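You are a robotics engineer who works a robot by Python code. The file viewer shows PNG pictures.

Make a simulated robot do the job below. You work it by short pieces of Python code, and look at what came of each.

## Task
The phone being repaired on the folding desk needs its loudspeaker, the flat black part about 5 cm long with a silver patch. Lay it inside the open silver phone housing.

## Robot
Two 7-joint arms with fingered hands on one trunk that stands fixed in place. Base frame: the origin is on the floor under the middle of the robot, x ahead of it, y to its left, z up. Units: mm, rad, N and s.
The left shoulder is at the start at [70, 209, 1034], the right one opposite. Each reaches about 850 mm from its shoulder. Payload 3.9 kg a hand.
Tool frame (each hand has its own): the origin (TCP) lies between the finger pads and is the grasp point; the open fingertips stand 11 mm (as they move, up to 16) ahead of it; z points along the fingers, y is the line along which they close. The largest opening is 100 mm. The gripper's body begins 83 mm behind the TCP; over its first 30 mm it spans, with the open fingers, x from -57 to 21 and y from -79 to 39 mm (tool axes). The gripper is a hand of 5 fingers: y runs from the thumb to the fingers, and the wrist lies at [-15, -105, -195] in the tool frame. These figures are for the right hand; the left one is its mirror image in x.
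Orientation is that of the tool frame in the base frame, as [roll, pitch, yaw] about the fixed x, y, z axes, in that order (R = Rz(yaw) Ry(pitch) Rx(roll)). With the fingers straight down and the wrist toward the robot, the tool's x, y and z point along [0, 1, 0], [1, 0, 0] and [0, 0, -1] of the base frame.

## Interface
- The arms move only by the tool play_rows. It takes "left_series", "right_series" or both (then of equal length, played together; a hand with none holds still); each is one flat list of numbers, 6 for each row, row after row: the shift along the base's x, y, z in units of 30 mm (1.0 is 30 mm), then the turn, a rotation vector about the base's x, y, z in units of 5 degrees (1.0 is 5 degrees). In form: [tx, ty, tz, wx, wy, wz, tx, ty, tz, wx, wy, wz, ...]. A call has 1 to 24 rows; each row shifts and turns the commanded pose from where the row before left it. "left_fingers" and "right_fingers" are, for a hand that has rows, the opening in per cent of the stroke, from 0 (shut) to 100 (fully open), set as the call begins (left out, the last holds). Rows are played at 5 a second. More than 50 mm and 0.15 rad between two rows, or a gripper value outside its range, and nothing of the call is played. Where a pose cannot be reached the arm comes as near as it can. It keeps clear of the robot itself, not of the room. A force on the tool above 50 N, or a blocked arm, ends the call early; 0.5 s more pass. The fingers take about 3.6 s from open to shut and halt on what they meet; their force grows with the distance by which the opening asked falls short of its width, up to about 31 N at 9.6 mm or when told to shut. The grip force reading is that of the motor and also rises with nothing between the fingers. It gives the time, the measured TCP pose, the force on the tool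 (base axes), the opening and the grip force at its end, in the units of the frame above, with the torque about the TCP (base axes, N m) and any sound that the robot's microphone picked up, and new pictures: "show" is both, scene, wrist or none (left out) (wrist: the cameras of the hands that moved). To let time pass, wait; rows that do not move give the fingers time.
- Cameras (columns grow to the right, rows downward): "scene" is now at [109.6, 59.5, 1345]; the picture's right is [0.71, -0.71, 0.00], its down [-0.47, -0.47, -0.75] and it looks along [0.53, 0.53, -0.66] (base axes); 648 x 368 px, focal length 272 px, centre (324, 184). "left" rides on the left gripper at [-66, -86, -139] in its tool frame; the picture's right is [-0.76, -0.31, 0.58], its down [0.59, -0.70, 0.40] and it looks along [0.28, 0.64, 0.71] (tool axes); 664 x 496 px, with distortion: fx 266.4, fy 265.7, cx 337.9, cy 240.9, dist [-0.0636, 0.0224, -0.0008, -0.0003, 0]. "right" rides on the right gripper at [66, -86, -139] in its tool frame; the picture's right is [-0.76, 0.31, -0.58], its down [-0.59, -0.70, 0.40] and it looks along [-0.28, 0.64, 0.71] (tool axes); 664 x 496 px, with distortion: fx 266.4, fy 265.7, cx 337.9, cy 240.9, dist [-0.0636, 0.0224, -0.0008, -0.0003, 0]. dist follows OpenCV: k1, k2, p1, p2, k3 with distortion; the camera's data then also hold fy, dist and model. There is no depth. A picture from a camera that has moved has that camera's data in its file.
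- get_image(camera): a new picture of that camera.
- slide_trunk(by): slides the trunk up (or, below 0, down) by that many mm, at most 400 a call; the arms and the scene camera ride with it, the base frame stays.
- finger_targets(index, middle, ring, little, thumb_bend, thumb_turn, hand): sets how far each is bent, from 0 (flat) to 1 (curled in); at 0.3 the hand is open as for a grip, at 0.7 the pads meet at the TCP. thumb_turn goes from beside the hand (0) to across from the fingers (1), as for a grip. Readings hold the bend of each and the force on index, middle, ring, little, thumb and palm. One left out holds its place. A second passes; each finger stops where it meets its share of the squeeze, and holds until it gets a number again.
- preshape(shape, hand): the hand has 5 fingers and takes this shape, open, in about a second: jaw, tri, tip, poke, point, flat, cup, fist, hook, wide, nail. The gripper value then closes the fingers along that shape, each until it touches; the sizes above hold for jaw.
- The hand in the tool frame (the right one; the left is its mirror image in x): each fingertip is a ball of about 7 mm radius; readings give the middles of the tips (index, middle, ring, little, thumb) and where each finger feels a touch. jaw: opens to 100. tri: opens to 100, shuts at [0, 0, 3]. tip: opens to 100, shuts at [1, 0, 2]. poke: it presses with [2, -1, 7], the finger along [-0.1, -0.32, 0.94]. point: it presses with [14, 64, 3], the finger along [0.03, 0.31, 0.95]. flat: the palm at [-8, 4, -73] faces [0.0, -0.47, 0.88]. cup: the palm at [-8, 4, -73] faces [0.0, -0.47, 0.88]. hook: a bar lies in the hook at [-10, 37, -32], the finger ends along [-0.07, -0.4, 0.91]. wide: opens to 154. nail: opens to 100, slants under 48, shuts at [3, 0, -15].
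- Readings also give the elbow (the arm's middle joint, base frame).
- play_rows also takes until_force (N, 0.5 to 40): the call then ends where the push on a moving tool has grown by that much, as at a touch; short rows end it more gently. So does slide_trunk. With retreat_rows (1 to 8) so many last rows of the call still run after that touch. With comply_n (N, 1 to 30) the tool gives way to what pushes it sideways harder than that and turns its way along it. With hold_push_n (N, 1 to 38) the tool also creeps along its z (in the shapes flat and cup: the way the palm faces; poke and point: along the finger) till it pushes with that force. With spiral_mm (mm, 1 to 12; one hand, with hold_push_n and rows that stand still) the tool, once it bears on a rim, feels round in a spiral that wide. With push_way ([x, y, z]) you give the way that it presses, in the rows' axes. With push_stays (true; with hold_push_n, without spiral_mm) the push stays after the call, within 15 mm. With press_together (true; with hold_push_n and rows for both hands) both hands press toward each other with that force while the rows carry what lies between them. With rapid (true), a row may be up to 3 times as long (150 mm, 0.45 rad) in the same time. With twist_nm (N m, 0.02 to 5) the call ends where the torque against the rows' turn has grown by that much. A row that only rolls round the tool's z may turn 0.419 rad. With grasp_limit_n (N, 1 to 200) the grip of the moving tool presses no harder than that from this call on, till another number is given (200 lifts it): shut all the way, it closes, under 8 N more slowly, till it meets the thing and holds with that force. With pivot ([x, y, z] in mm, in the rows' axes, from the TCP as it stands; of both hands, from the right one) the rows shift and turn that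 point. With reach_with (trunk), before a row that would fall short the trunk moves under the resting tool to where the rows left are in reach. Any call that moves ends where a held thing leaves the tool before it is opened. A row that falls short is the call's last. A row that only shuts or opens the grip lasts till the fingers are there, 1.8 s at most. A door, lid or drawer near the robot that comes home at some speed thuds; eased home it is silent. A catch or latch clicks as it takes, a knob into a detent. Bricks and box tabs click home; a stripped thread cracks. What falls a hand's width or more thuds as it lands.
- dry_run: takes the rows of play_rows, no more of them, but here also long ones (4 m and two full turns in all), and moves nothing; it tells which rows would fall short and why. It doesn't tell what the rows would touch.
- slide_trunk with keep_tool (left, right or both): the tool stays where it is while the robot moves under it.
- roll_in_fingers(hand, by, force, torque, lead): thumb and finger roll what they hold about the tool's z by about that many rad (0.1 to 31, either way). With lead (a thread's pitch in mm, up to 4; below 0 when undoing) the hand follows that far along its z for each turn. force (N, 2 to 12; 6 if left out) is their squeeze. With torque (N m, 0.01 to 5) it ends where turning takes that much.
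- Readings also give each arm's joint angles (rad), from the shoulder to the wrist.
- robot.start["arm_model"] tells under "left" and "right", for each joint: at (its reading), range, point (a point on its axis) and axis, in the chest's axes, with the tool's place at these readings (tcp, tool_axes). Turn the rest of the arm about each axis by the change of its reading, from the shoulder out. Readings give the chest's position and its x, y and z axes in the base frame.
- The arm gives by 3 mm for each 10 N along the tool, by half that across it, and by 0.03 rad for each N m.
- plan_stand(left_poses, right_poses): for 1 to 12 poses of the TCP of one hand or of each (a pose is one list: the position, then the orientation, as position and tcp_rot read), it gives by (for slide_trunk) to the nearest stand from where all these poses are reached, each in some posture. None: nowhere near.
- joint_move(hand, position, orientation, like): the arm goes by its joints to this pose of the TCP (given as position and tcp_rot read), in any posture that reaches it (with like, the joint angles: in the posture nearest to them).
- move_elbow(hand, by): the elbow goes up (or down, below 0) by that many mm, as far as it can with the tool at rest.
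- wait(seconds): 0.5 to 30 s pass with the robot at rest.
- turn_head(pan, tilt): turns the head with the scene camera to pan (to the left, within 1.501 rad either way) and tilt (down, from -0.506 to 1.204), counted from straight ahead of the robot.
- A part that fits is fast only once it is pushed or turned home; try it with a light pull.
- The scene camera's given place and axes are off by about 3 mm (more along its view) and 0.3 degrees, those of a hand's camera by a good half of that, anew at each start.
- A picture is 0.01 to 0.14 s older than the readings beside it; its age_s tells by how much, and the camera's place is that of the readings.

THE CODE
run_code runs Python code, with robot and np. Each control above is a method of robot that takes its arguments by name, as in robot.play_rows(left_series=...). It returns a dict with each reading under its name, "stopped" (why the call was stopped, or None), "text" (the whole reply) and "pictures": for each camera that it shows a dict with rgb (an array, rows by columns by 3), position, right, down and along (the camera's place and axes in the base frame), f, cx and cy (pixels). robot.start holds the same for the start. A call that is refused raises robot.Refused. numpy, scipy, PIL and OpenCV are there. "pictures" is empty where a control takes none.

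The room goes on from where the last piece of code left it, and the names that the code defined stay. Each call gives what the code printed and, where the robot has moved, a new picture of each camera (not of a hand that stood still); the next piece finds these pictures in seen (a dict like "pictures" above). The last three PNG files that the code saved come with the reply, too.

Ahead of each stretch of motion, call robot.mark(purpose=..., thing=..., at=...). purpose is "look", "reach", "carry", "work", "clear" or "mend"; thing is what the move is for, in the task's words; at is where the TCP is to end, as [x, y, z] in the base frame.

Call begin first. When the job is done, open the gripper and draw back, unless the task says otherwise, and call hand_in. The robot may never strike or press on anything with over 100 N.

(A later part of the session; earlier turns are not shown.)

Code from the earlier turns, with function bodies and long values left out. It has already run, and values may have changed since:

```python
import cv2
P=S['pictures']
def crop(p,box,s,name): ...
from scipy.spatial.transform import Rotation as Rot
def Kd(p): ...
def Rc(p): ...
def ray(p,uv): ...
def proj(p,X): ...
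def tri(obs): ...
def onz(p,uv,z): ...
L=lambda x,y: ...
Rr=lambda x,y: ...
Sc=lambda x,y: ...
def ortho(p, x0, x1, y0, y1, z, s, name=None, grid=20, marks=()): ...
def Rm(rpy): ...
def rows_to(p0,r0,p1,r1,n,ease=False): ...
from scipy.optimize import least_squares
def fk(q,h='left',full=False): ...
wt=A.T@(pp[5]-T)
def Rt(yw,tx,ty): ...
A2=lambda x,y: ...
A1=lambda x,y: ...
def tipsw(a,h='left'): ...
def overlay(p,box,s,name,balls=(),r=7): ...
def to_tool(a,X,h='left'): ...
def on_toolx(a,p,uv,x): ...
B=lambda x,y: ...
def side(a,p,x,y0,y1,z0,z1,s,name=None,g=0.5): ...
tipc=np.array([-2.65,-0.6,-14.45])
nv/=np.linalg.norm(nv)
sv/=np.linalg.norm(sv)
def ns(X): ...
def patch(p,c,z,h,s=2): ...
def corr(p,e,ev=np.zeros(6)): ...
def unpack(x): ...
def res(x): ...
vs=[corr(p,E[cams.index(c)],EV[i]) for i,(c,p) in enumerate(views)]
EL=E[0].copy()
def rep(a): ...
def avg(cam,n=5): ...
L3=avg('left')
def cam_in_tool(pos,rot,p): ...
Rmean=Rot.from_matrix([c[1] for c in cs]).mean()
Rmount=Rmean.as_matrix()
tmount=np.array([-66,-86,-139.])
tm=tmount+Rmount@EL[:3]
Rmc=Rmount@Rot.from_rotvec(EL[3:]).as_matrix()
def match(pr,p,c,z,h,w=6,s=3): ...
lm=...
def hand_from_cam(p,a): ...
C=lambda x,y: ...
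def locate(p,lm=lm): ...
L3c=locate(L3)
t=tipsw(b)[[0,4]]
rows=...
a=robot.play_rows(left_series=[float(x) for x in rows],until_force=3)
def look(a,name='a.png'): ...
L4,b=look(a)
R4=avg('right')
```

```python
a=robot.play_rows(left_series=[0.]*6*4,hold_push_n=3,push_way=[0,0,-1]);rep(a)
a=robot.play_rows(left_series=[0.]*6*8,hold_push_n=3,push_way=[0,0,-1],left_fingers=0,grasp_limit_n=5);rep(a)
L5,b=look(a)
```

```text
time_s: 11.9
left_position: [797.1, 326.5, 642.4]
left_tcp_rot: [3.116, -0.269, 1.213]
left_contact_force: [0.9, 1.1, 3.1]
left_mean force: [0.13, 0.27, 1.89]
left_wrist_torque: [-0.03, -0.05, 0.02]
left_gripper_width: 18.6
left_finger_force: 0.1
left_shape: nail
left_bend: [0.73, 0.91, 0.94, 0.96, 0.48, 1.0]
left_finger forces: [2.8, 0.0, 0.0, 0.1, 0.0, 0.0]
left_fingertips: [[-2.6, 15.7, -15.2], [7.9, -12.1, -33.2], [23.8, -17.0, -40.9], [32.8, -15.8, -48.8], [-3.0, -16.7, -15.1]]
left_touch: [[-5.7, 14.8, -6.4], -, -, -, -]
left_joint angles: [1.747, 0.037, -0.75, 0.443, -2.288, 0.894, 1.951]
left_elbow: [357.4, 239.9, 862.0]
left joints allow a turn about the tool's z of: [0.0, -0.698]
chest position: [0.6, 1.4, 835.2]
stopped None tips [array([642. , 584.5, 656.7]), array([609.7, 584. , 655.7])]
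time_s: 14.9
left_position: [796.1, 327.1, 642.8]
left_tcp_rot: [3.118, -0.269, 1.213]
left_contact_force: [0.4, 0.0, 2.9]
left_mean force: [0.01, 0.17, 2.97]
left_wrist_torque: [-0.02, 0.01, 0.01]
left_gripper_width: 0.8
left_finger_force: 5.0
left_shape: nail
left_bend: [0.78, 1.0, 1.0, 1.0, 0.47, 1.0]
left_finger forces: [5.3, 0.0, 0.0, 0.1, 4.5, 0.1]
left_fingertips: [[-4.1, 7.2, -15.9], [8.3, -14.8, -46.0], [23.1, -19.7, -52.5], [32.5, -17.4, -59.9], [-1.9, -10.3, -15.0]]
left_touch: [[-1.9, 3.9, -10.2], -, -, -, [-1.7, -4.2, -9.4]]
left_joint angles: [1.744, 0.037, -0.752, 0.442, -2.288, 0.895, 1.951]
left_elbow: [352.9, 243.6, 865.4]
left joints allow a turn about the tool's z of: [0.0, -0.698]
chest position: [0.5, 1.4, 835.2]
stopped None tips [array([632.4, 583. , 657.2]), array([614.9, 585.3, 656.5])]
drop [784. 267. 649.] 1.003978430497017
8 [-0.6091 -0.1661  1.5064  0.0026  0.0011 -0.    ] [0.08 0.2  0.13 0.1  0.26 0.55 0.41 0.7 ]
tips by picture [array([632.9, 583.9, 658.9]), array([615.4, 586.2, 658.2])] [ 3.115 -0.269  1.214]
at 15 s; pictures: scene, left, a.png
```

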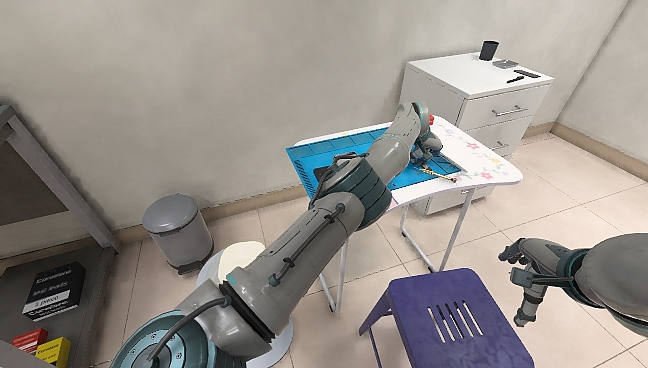

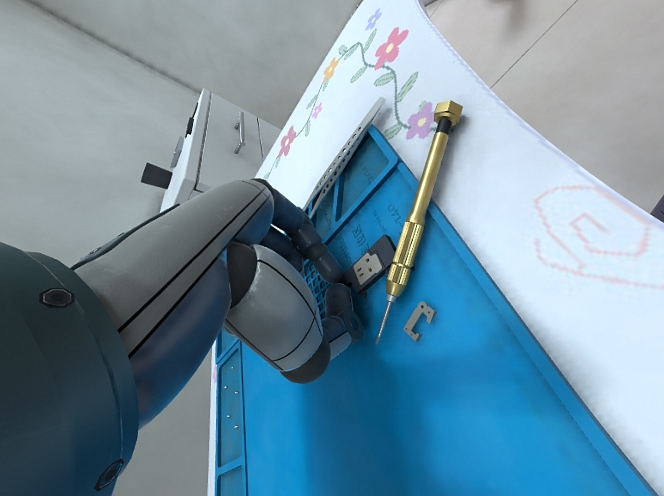

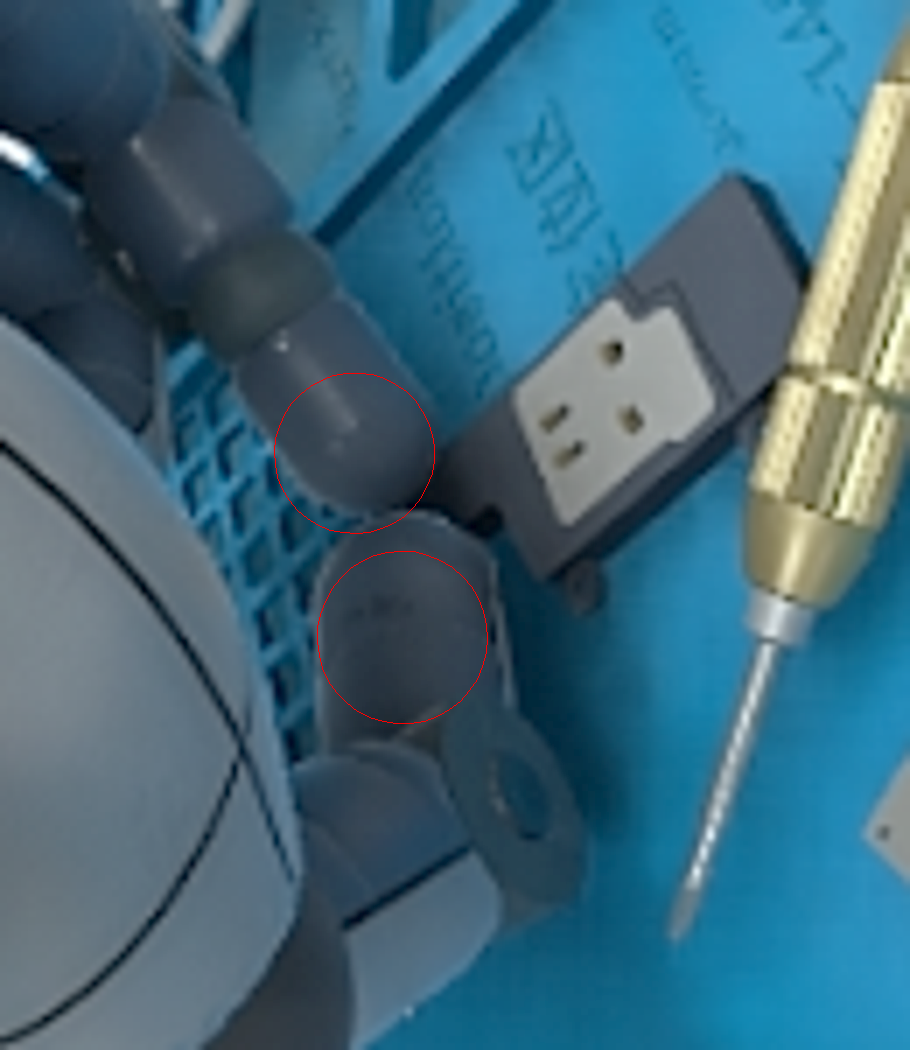

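```python
robot.mark(purpose='carry',thing='loudspeaker',at=[796,327,668])
rows=[]
for dz in (3,6,8,8): rows+=[0,0,dz/30,0,0,0]
a=robot.play_rows(left_series=rows);rep(a)
L6,b=look(a)
R6=avg('right');side(b,R6,-3,-70,60,-70,50,8,'b.png')
```

```text
time_s: 15.9
left_position: [795.9, 326.4, 662.8]
left_tcp_rot: [3.116, -0.269, 1.213]
left_contact_force: [0.8, 0.5, -0.3]
left_wrist_torque: [0.03, 0.01, 0.01]
left_gripper_width: 0.0
left_finger_force: 5.4
left_shape: nail
left_bend: [0.79, 0.98, 0.99, 1.0, 0.97, 1.0]
left_finger forces: [0.0, 0.0, 0.0, 0.0, 0.1, 0.0]
left_fingertips: [[-5.0, 4.8, -16.3], [8.1, -14.6, -43.4], [22.8, -17.4, -49.5], [32.4, -17.5, -56.4], [-1.8, -6.9, -16.5]]
left_joint angles: [1.773, 0.033, -0.773, 0.44, -2.3, 0.932, 1.957]
left_elbow: [355.3, 239.6, 871.2]
left joints allow a turn about the tool's z of: [0.0, -0.698]
chest position: [0.7, 1.4, 835.2]
stopped in row 4 (left hand): the held thing left the tool; the commanded pose is now the measured one
stopped stopped in row 4 (left hand): the held thing left the tool; the commanded pose is now the measured one tips [array([630.1, 581.3, 677.3]), array([618.3, 584.3, 678.1])]
drop [707.  243.  645.5] 7.688965967013388
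drop [799. 287. 649.] 1.3079831126174764
drop [782.  302.  652.2] 1.5079029638157544
7 [-1.012   0.2112  0.8694 -0.0024 -0.0011 -0.0009] [0.03 0.1  0.04 0.03 0.1  0.21 0.42]
tips by picture [array([630.9, 582.7, 678. ]), array([619.2, 585.7, 678.8])] [ 3.117 -0.271  1.216]
at 16 s; pictures: scene, left, a.png, b.png
```

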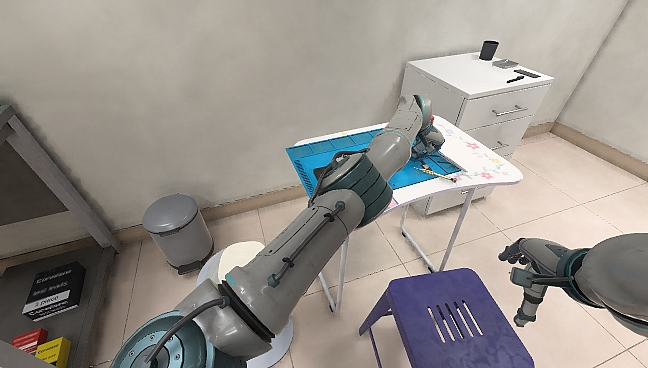

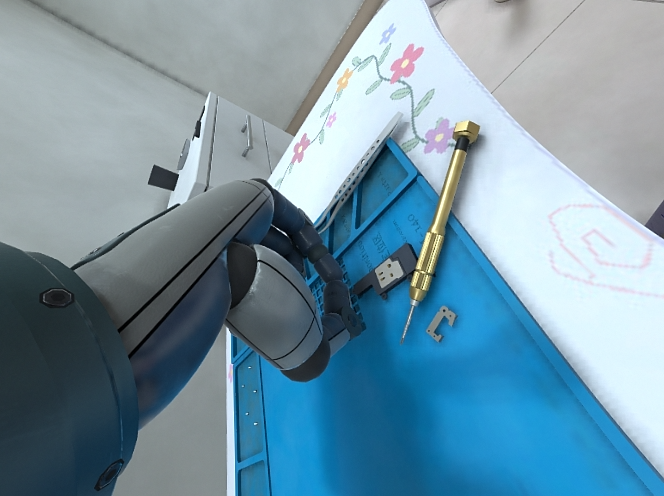

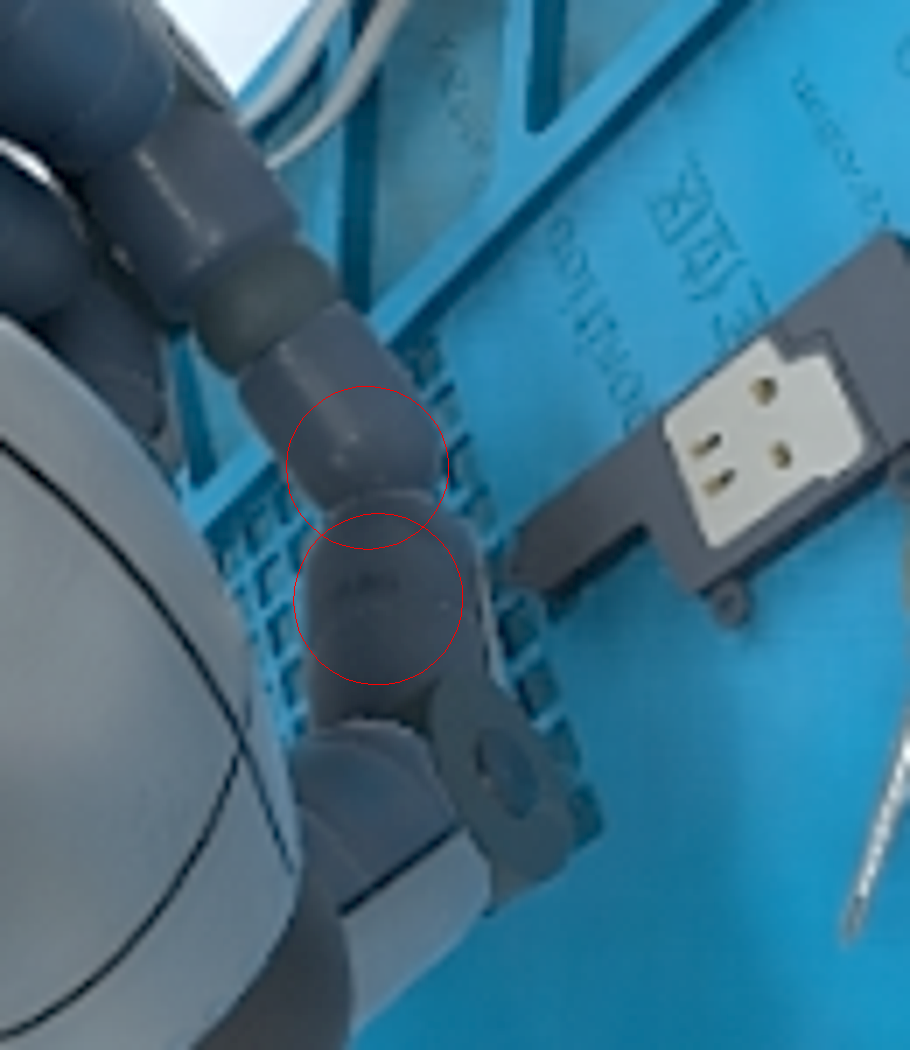

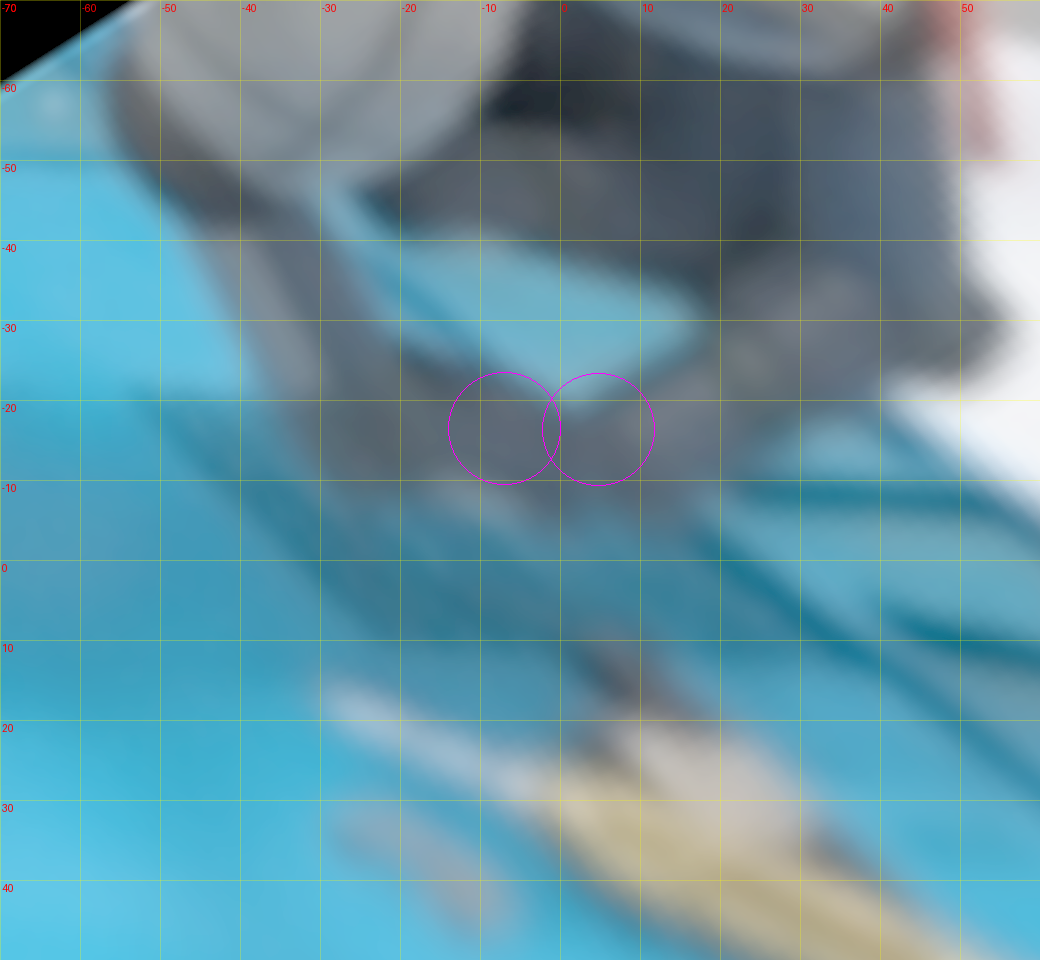

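```python
D=lambda x,y:(280+x/7-.5,210+y/7-.5)
for nm,uv in {'tail_left_base':D(640,523),'tail_left':D(548,594),'tail_right':D(560,495),'right2':D(662,413),'corner':D(886,231),'shoulder':D(694,593),'tail_end':D(507,545)}.items(): print(nm,ns(onz(L6,uv,652)))
ortho(L6,660,840,250,420,652,6,'a.png',10)
G=627*nv+584*sv+[0,0,657]
for yw in (1.22,1.3):
  for tx in (0.08,0.11,0.14,0.17):
    print(yw,tx,[(ty,round(np.linalg.norm(G+Rt(yw,tx,ty).apply(wt-tipc)-[70.7,210.1,835]),1)) for ty in (0,0.05,0.1,0.15,0.2)])
overlay(P['left'],(250,170,410,420),4,'b.png')
overlay(L6,(270,210,390,350),8,'c.png')
```

```text
tail_left_base [625.5 577.1 652. ]
tail_left [626.7 590.1 652. ]
tail_right [634.2 584.2 652. ]
right2 [632.8 569.8 652. ]
corner [630.1 541.8 652. ]
shoulder [616.3 574.9 652. ]
tail_end [634.3 592.6 652. ]
1.22 0.08 [(0, np.float64(641.1)), (0.05, np.float64(636.1)), (0.1, np.float64(631.3)), (0.15, np.float64(626.5)), (0.2, np.float64(621.8))]
1.22 0.11 [(0, np.float64(637.0)), (0.05, np.float64(632.1)), (0.1, np.float64(627.3)), (0.15, np.float64(622.6)), (0.2, np.float64(618.0))]
1.22 0.14 [(0, np.float64(633.0)), (0.05, np.float64(628.2)), (0.1, np.float64(623.5)), (0.15, np.float64(618.8)), (0.2, np.float64(614.3))]
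1.22 0.17 [(0, np.float64(629.1)), (0.05, np.float64(624.4)), (0.1, np.float64(619.8)), (0.15, np.float64(615.2)), (0.2, np.float64(610.8))]
1.3 0.08 [(0, np.float64(634.8)), (0.05, np.float64(630.5)), (0.1, np.float64(626.3)), (0.15, np.float64(622.2)), (0.2, np.float64(618.3))]
1.3 0.11 [(0, np.float64(630.4)), (0.05, np.float64(626.2)), (0.1, np.float64(622.1)), (0.15, np.float64(618.1)), (0.2, np.float64(614.1))]
1.3 0.14 [(0, np.float64(626.2)), (0.05, np.float64(622.0)), (0.1, np.float64(618.0)), (0.15, np.float64(614.0)), (0.2, np.float64(610.1))]
1.3 0.17 [(0, np.float64(622.1)), (0.05, np.float64(618.0)), (0.1, np.float64(614.0)), (0.15, np.float64(610.1)), (0.2, np.float64(606.3))]
at 16 s; pictures: a.png, b.png, c.png
```

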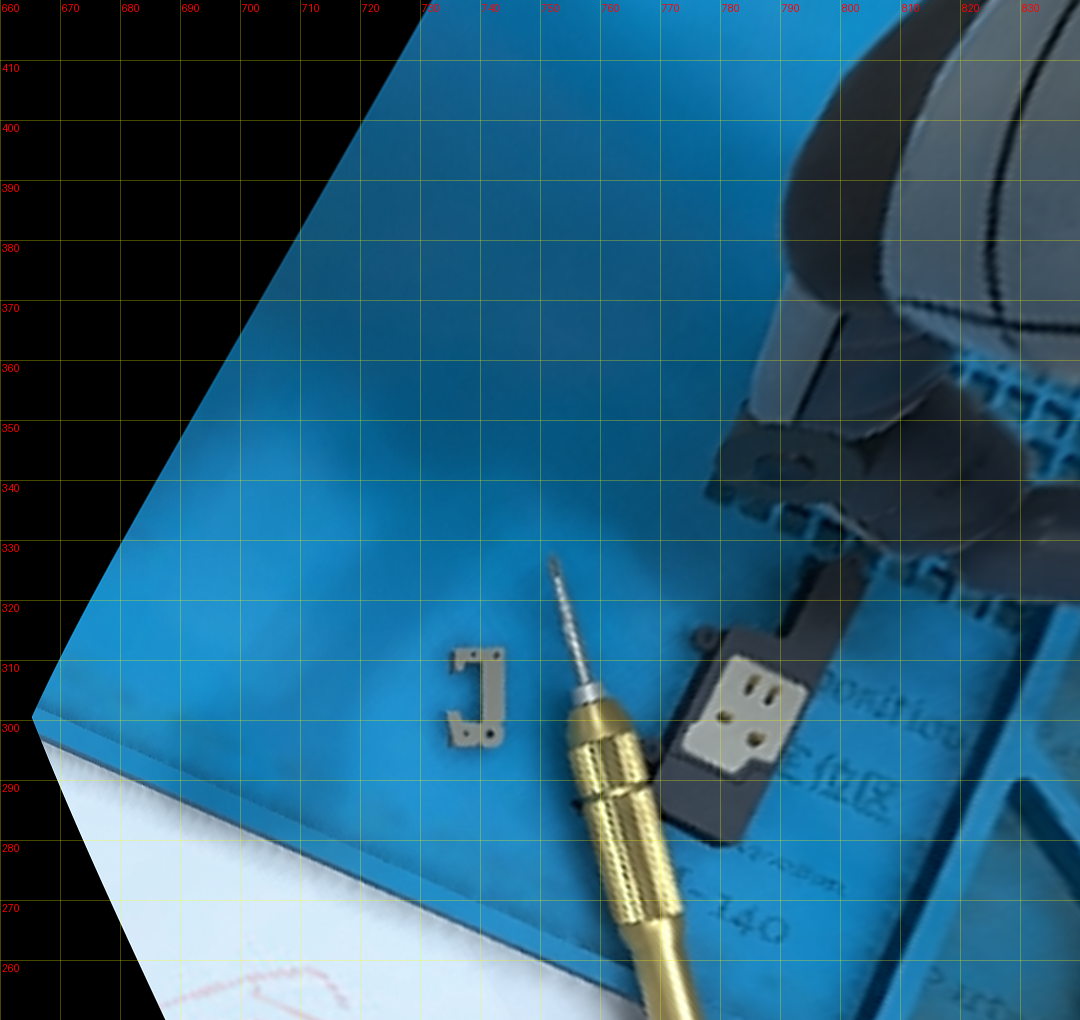

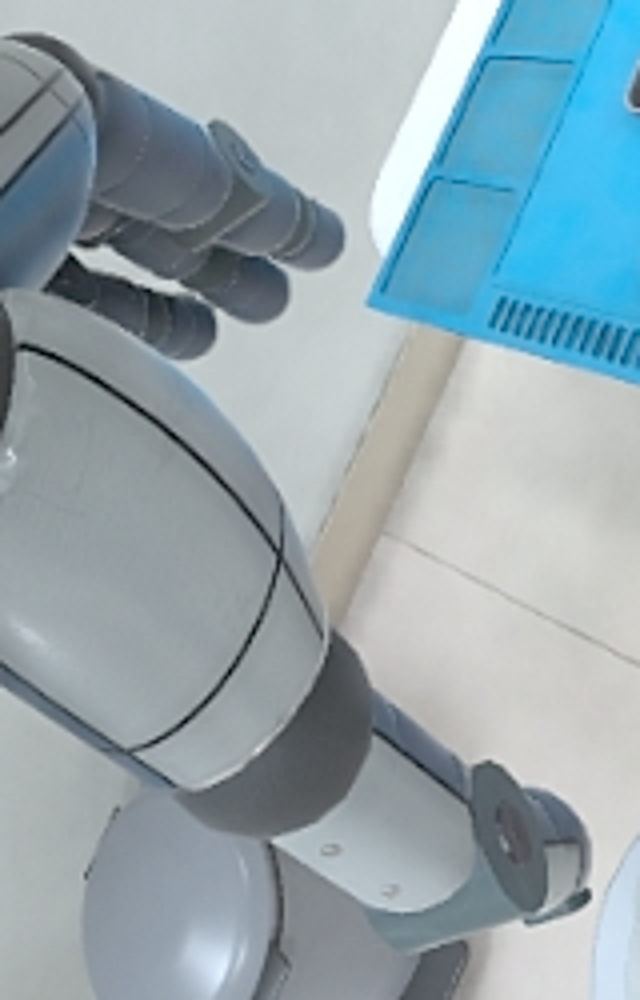

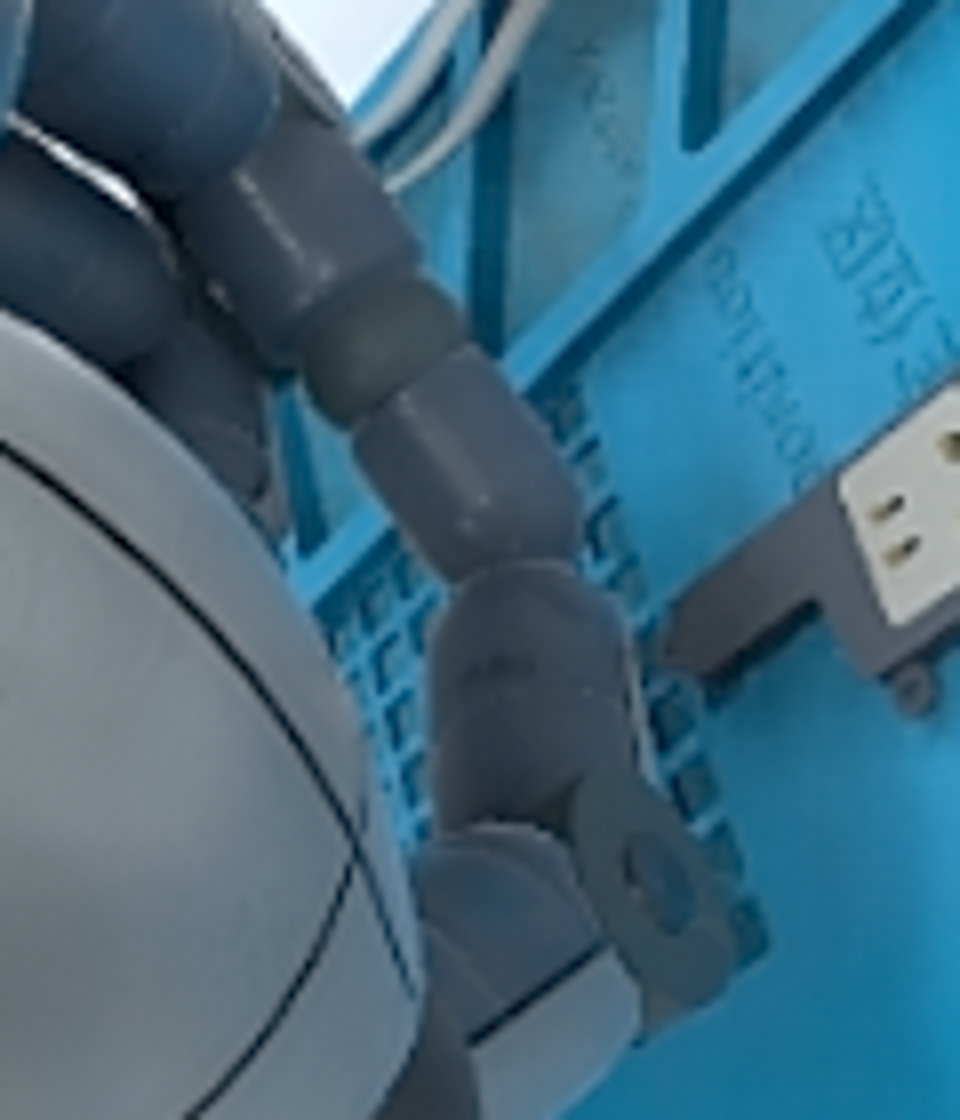

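```python
Rg=Rt(1.28,0.13,0.115);pc=np.array([-2.5,0,-8])
p=629.5*nv+584*sv+[0,0,650.5+7]-Rg.apply(pc)
print(p,np.linalg.norm(p+Rg.apply(wt)-[70.7,210.1,835]))
r=rows_to(b['left_position'],b['left_tcp_rot'],p,Rg.as_euler('xyz'),7,True)
d=robot.dry_run(left_series=r)['text'];print(d)
if d.startswith('every'):
    robot.mark(purpose='mend',thing='loudspeaker',at=[float(x) for x in p-[0,0,7]])
    a=robot.play_rows(left_series=r,left_fingers=18);rep(a)
    L7,b=look(a)
```

```text
[799.19722931 321.93588284 649.90676741] 619.6409944644348
every row is in reach
left fingertips at the last pose, as now bent (base frame): [[799.0, 314.0, 666.0], [780.0, 330.0, 691.0], [780.0, 345.0, 698.0], [783.0, 353.0, 707.0], [789.0, 320.0, 664.0]]
time_s: 17.8
left_position: [798.9, 319.8, 650.7]
left_tcp_rot: [3.008, -0.116, 1.276]
left_contact_force: [-0.3, 0.1, -0.1]
left_wrist_torque: [-0.01, 0.03, -0.01]
left_gripper_width: 17.5
left_finger_force: 0.2
left_shape: nail
left_bend: [0.73, 0.91, 0.94, 0.96, 0.48, 1.0]
left_finger forces: [0.0, 0.0, 0.0, 0.0, 0.1, 0.0]
left_fingertips: [[-2.4, 17.0, -13.5], [8.5, -11.9, -32.0], [23.8, -17.6, -41.7], [33.3, -16.1, -48.6], [-3.0, -17.0, -15.2]]
left_joint angles: [1.791, 0.068, -0.654, 0.52, -2.161, 0.876, 1.894]
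left_elbow: [356.4, 245.0, 874.0]
left joints allow a turn about the tool's z of: [0.0, -0.698]
chest position: [0.8, 1.3, 835.2]
stopped None tips [array([646.1, 582.3, 666. ]), array([612.3, 579.5, 663.1])]
drop [707.  243.  645.5] 7.043737058826442
drop [799. 287. 649.] 1.5192317608684647
drop [782.  302.  652.2] 1.4862876928287625
drop [784. 267. 649.] 0.8424088128758145
6 [-1.493   1.7173  0.5188 -0.0011  0.0003  0.001 ] [0.01 0.08 0.09 0.04 0.06 0.05]
tips by picture [array([644.8, 584.3, 666.7]), array([611. , 581.5, 663.9])] [ 3.009 -0.117  1.278]
at 18 s; pictures: scene, left, a.png
```

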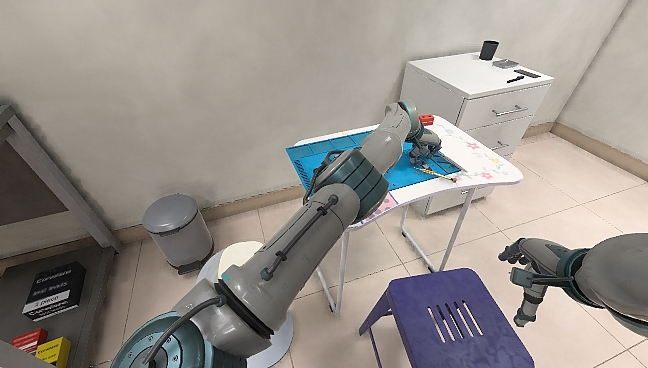

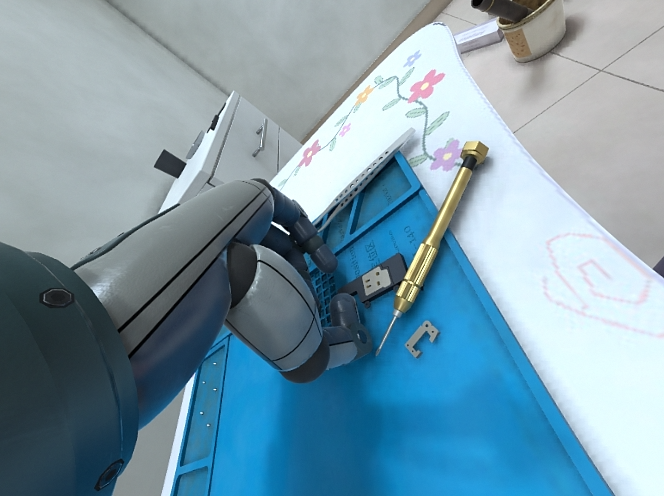

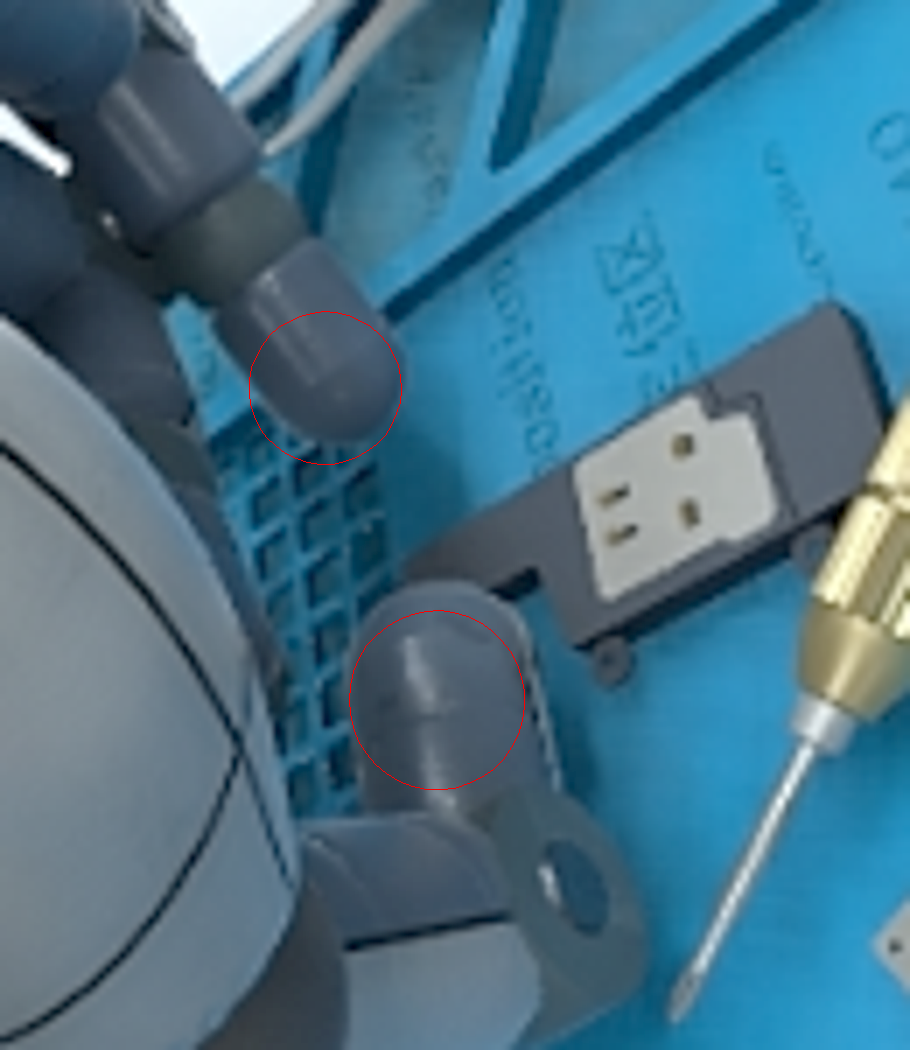

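```python
rows=[]
for i in range(8):
    d=np.array([0,0,-1.5])+((3*sv+0.5*nv)/2 if i<2 else 0)
    rows+=[*(d/30),0,0,0]
a=robot.play_rows(left_series=[float(x) for x in rows],until_force=3);rep(a)
a=robot.play_rows(left_series=[0.]*6*4,hold_push_n=3.5,push_way=[0,0,-1]);rep(a)
L8,b=look(a)
def touchw(a,b):
    return [(i,ns(b['left_position']+Rm(b['left_tcp_rot']).apply(t))) for i,t in enumerate(a.get('left_touch',[])) if t is not None and not isinstance(t,str) and len(t)==3]
print(a.get('left_touch'));print(touchw(a,b))
```

```text
time_s: 19.7
left_position: [799.7, 323.6, 644.7]
left_tcp_rot: [3.01, -0.116, 1.276]
left_contact_force: [-0.8, -0.2, 1.8]
left_wrist_torque: [0.01, 0.07, 0.01]
left_gripper_width: 17.5
left_finger_force: 0.0
left_shape: nail
left_bend: [0.73, 0.91, 0.94, 0.96, 0.48, 1.0]
left_finger forces: [0.0, 0.0, 0.1, 0.1, 1.3, 0.0]
left_fingertips: [[-2.4, 17.0, -13.5], [8.5, -11.9, -32.0], [23.8, -17.6, -41.7], [33.3, -16.1, -48.6], [-3.0, -17.0, -15.2]]
left_touch: [-, -, -, -, [-2.5, -40.0, -10.7]]
left_joint angles: [1.758, 0.086, -0.667, 0.466, -2.164, 0.887, 1.913]
left_elbow: [355.2, 253.4, 862.8]
left joints allow a turn about the tool's z of: [0.0, -0.698]
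chest position: [0.8, 1.4, 835.1]
stopped in row 7 (left hand): the force on the tool changed by as much as was asked; the commanded pose now lies on the row's line, as far along as the tool got
stopped stopped in row 7 (left hand): the force on the tool changed by as much as was asked; the commanded pose now lies on the row's line, as far along as the tool got tips [array([645.5, 586.1, 659.9]), array([611.7, 583.4, 657.1])]
time_s: 20.7
left_position: [799.7, 323.3, 644.4]
left_tcp_rot: [3.014, -0.116, 1.277]
left_contact_force: [-0.3, 0.0, 3.3]
left_mean force: [0.43, -0.37, 2.61]
left_wrist_torque: [0.04, 0.13, 0.08]
left_gripper_width: 18.4
left_finger_force: 0.0
left_shape: nail
left_bend: [0.73, 0.91, 0.94, 0.96, 0.48, 1.0]
left_finger forces: [0.0, 0.0, 0.0, 0.1, 3.2, 0.0]
left_fingertips: [[-2.4, 17.0, -13.5], [8.5, -11.9, -32.0], [23.8, -17.6, -41.7], [33.3, -16.1, -48.6], [-2.3, -17.5, -15.0]]
left_touch: [-, -, -, -, [-0.2, -39.5, -9.0]]
left_joint angles: [1.752, 0.087, -0.67, 0.459, -2.166, 0.888, 1.916]
left_elbow: [354.1, 254.1, 861.8]
left joints allow a turn about the tool's z of: [0.0, -0.698]
chest position: [0.5, 1.3, 835.2]
stopped None tips [array([645.7, 585.9, 659.6]), array([611.3, 583.8, 656.7])]
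drop [799. 287. 649.] 1.620747738713179
drop [782.  302.  652.2] 1.5180018603834382
drop [784. 267. 649.] 1.1004493874708399
6 [ 0.6683 -0.5897 -0.9745  0.0001 -0.0004  0.0005] [0.07 0.09 0.14 0.02 0.05 0.02]
tips by picture [array([646.1, 586.7, 660.3]), array([611.7, 584.7, 657.4])] [ 3.011 -0.116  1.277]
[None, None, None, None, [-0.2, -39.5, -9.0]]
[(4, array([590.5, 586.2, 648.9]))]
at 21 s; pictures: scene, left, a.png
```

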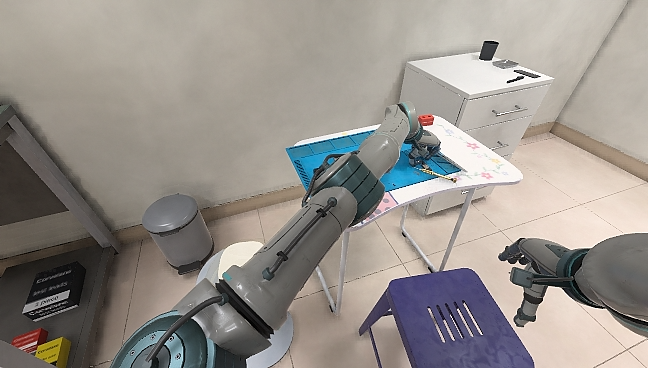

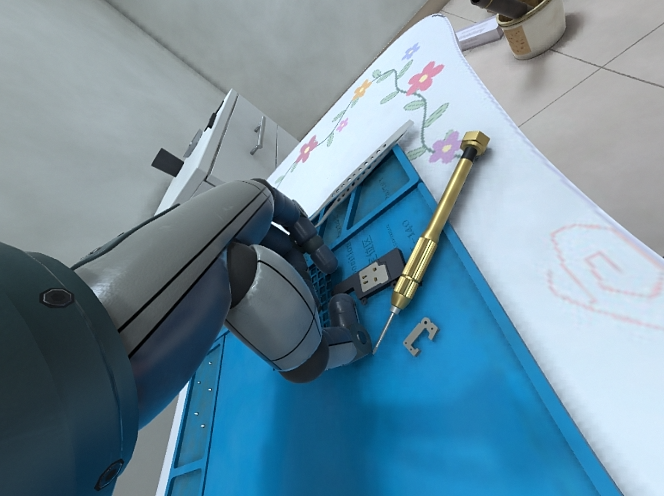

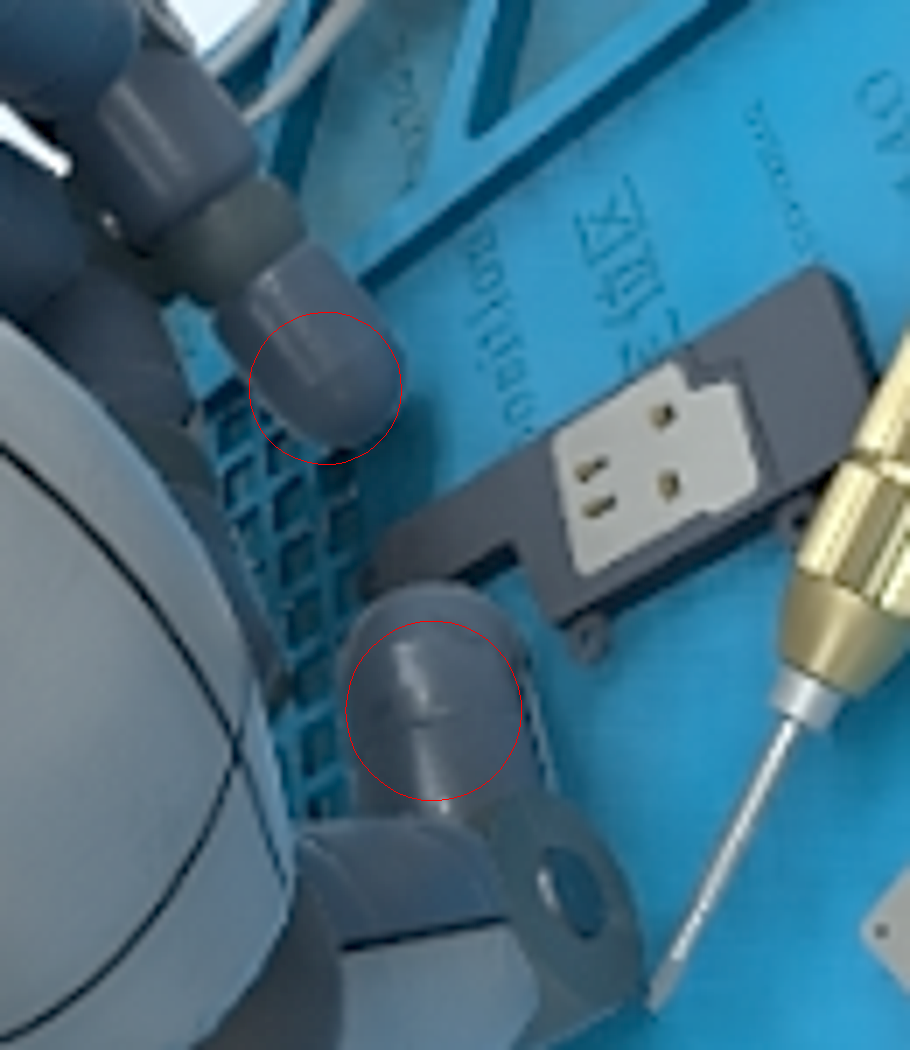

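```python
Rb=Rm(b['left_tcp_rot']);ax=Rb.apply([1,0,0]);ax[2]=0;ax/=np.linalg.norm(ax)
piv=Rb.apply([-1.3,-39.8,-9.8])
w=ax*0.04
print('index moves',Rot.from_rotvec(w).apply(Rb.apply([-3,16,-6])-piv)-(Rb.apply([-3,16,-6])-piv))
rows=[0,0,0,*(w/3/np.radians(5))]*3+[0]*12
a=robot.play_rows(left_series=[float(x) for x in rows],hold_push_n=3.5,push_way=[0,0,-1],pivot=[float(x) for x in piv]);rep(a)
lm2=[l for l in lm if l[0] not in ((799,287),(782,302),(784,267))]
def look(a,name='a.png'):
    Lx=locate(avg('left'),lm2);b=hand_from_cam(Lx,a);t=tipsw(b)[[0,4]];print('tips by picture',[ns(x) for x in t],np.round(b['left_tcp_rot'],3),'touch',touchw(a,b))
    overlay(Lx,(280,210,410,360),7,name,t);return Lx,b
L9,b=look(a)
```

```text
index moves [ 0.08209863 -0.02486173 -2.23484185]
time_s: 22.0
left_position: [797.7, 325.0, 643.0]
left_tcp_rot: [3.054, -0.116, 1.273]
left_contact_force: [-0.1, 0.5, 1.9]
left_mean force: [1.1, 0.18, 2.87]
left_wrist_torque: [0.01, 0.07, -0.06]
left_gripper_width: 18.6
left_finger_force: 0.1
left_shape: nail
left_bend: [0.73, 0.91, 0.94, 0.96, 0.48, 1.0]
left_finger forces: [0.0, 0.0, 0.0, 0.0, 3.2, 0.1]
left_fingertips: [[-2.4, 17.0, -13.5], [8.5, -11.9, -32.0], [23.8, -17.6, -41.7], [33.3, -16.1, -48.6], [-2.0, -16.5, -15.9]]
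left_touch: [-, -, -, -, [-4.7, -17.4, -7.6]]
left_joint angles: [1.674, 0.133, -0.74, 0.279, -2.234, 0.974, 2.032]
left_elbow: [355.2, 266.3, 840.0]
left joints allow a turn about the tool's z of: [0.0, 0.0]
chest position: [0.6, 1.4, 835.2]
stopped None tips [array([643.8, 586.8, 657.6]), array([610.2, 584.9, 657.1])]
6 [ 0.4359  0.1139  0.5075 -0.0006  0.001   0.0016] [0.08 0.07 0.09 0.1  0.07 0.06]
tips by picture [array([645.6, 586.7, 658.7]), array([612.1, 584.8, 658.2])] [ 3.052 -0.118  1.274] touch [(4, array([612. , 583.1, 649.6]))]
at 22 s; pictures: scene, a.png
```

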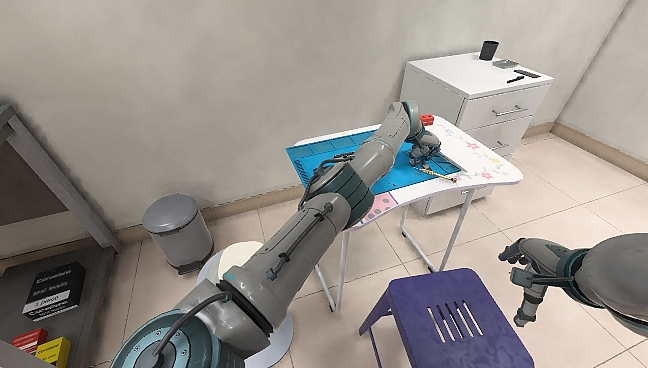

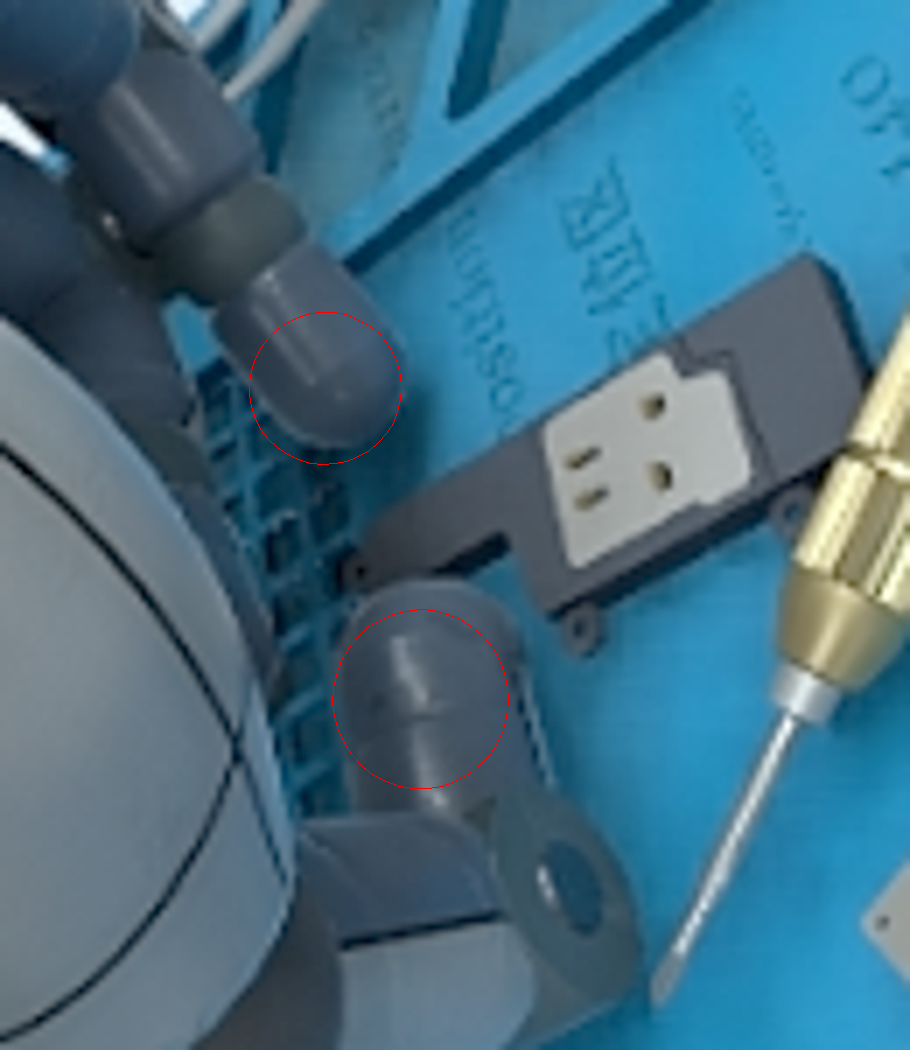

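```python
a=robot.play_rows(left_series=[0.]*6*8,hold_push_n=3.5,push_way=[0,0,-1],left_fingers=0,grasp_limit_n=5);rep(a)
L10,b=look(a)
```

```text
time_s: 25.2
left_position: [797.5, 325.3, 642.6]
left_tcp_rot: [3.05, -0.115, 1.274]
left_contact_force: [-1.1, 0.7, 2.5]
left_mean force: [-1.01, 0.37, 3.75]
left_wrist_torque: [-0.03, 0.0, 0.01]
left_gripper_width: 1.4
left_finger_force: 5.0
left_shape: nail
left_bend: [0.78, 1.0, 1.0, 1.0, 0.47, 1.0]
left_finger forces: [5.3, 0.0, 0.0, 0.0, 6.2, 0.0]
left_fingertips: [[-5.5, 6.9, -16.4], [8.0, -15.6, -45.6], [22.8, -19.1, -52.7], [32.3, -16.9, -61.2], [-3.2, -10.3, -16.3]]
left_touch: [[-1.9, 4.4, -10.0], -, -, -, [-1.3, -4.1, -8.9]]
left_joint angles: [1.676, 0.131, -0.737, 0.286, -2.231, 0.97, 2.026]
left_elbow: [352.6, 268.3, 840.4]
left joints allow a turn about the tool's z of: [0.0, -0.698]
chest position: [0.4, 1.4, 835.2]
stopped None tips [array([633.4, 583. , 658.8]), array([616.1, 584.2, 657.4])]
6 [-0.3774  0.1568  0.9116 -0.0004  0.0001  0.0017] [0.06 0.08 0.07 0.07 0.09 0.06]
tips by picture [array([635.2, 582.8, 660. ]), array([617.9, 584.1, 658.6])] [ 3.051 -0.117  1.274] touch [(0, array([633. , 587. , 653.8])), (4, array([624.6, 587.3, 652. ]))]
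at 25 s; pictures: scene, left, a.png
```

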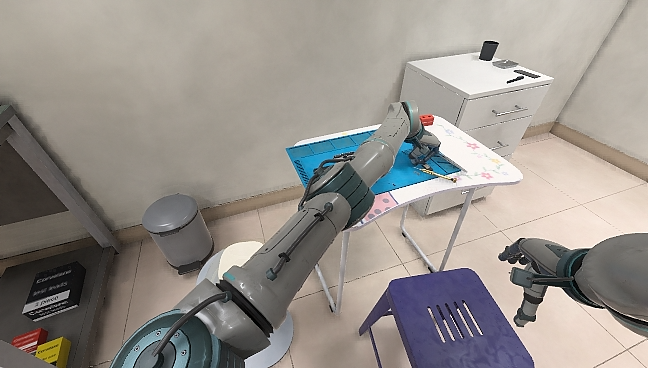

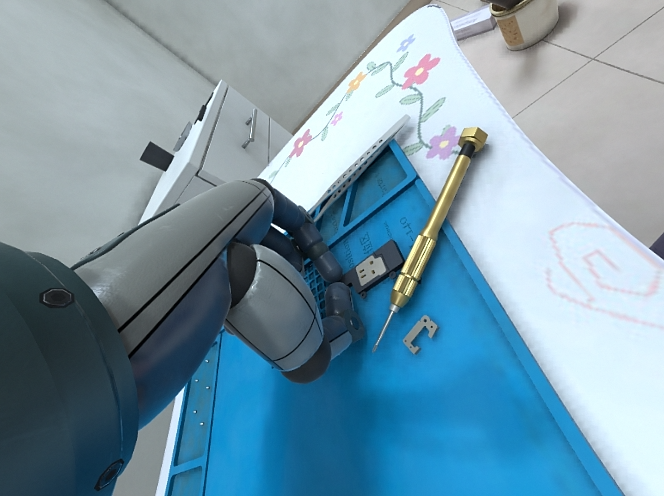

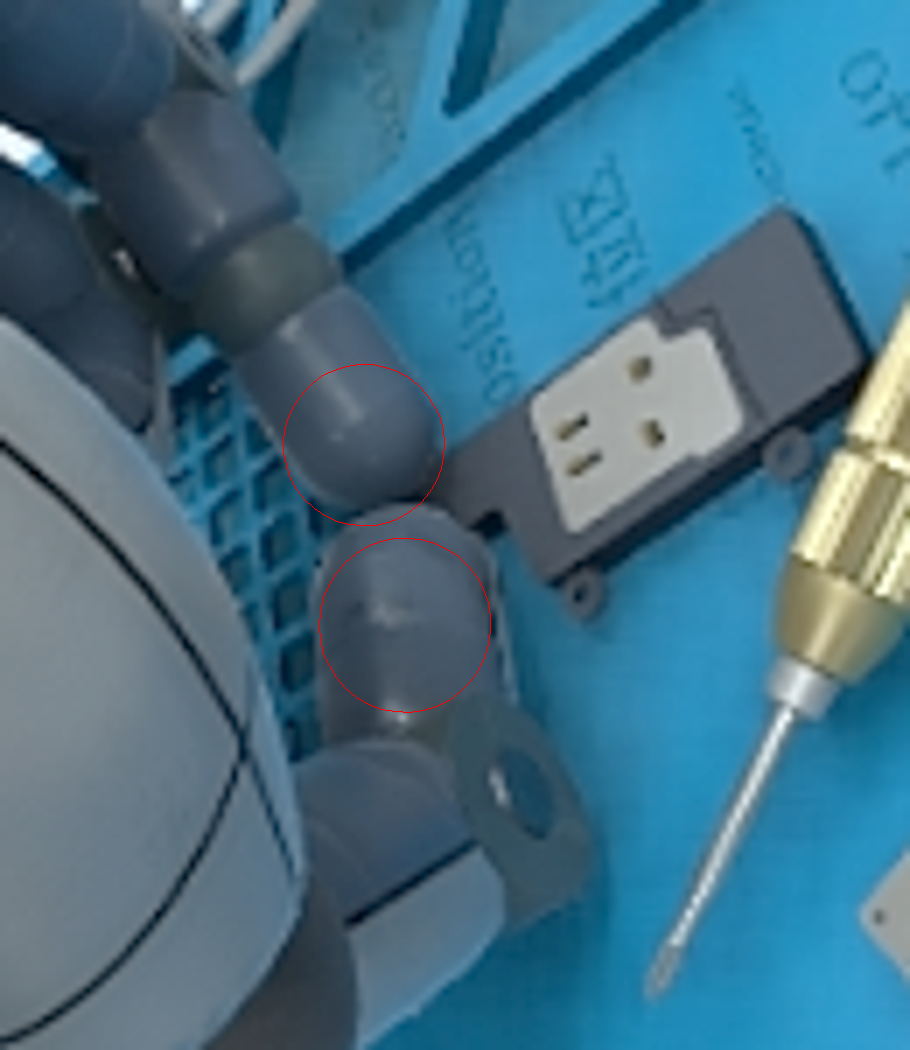

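```python
f9={'c1':(807,252),'sh':(551,614),'tb':(501,532),'p1':(543,425),'p2':(571,567),'p3':(753,482),'p4':(667,352),'d1':(653,405),'d2':(659,477),'s1':(581,458),'s2':(590,498)}
f10={'c1':(781,207),'sh':(552,583),'tb':(496,511),'p1':(530,398),'p2':(568,535),'p3':(746,420),'p4':(651,318),'d1':(640,368),'d2':(653,434),'s1':(573,427),'s2':(583,464)}
M=np.array([onz(L9,D(*f9[k]),652.6) for k in f9]);Mc=M[7:].mean(0)
def spk_pose(p,f,conv=D,x0=None):
    U=np.array([conv(*f[k]) for k in f9 if k in f]);Mm=np.array([m for m,k in zip(M,f9) if k in f])
    so=least_squares(lambda e:(proj(p,Mc+e[:3]+Rot.from_rotvec(e[3:]).apply(Mm-Mc))-U).ravel(),np.zeros(6) if x0 is None else x0,x_scale='jac')
    e=so.x;print('shift n,s,z',ns(e[:3]),'rot about n,s,z deg',np.round(np.degrees([e[3:]@nv,e[3:]@sv,e[5]]),1),'rms',np.round(np.std(so.fun),2))
    W=Mc+e[:3]+Rot.from_rotvec(e[3:]).apply(M-Mc);print({k:ns(w).tolist() for k,w in zip(f9,W)});return e
print({k:ns(w).tolist() for k,w in zip(f9,M)})
e10=spk_pose(L10,f10)
print('side bottom',[ns(onz(L9,D(680,563),z)) for z in (650,649,648)],'top',ns(onz(L9,D(672,550),652.6)))
R10=avg('right');crop(R10,(290,20,370,100),10,'b.png')
```

```text
{'c1': [629.7, 541.7, 652.6], 'sh': [615.5, 574.2, 652.6], 'tb': [625.1, 576.6, 652.6], 'p1': [631.7, 569.5, 652.6], 'p2': [618.1, 571.1, 652.6], 'p3': [615.0, 553.4, 652.6], 'p4': [630.1, 556.1, 652.6], 'd1': [626.5, 559.0, 652.6], 'd2': [620.4, 560.8, 652.6], 's1': [626.5, 567.0, 652.6], 's2': [622.6, 567.4, 652.6]}
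shift n,s,z [ 2.7 -0.4  0.2] rot about n,s,z deg [1.1 1.5 6.6] rms 0.27
{'c1': [634.9, 542.0, 652.2], 'sh': [617.1, 572.7, 653.2], 'tb': [626.4, 576.2, 653.0], 'p1': [633.7, 569.9, 652.7], 'p2': [620.0, 569.9, 653.1], 'p3': [618.9, 552.0, 652.8], 'p4': [633.6, 556.4, 652.5], 'd1': [629.8, 558.9, 652.6], 'd2': [623.4, 559.9, 652.8], 's1': [628.8, 566.8, 652.8], 's2': [624.9, 566.7, 652.9]}
side bottom [array([614.4, 563. , 650. ]), array([615. , 563.5, 649. ]), array([615.7, 564. , 648. ])] top [614.  561.9 652.6]
at 25 s; pictures: b.png
```

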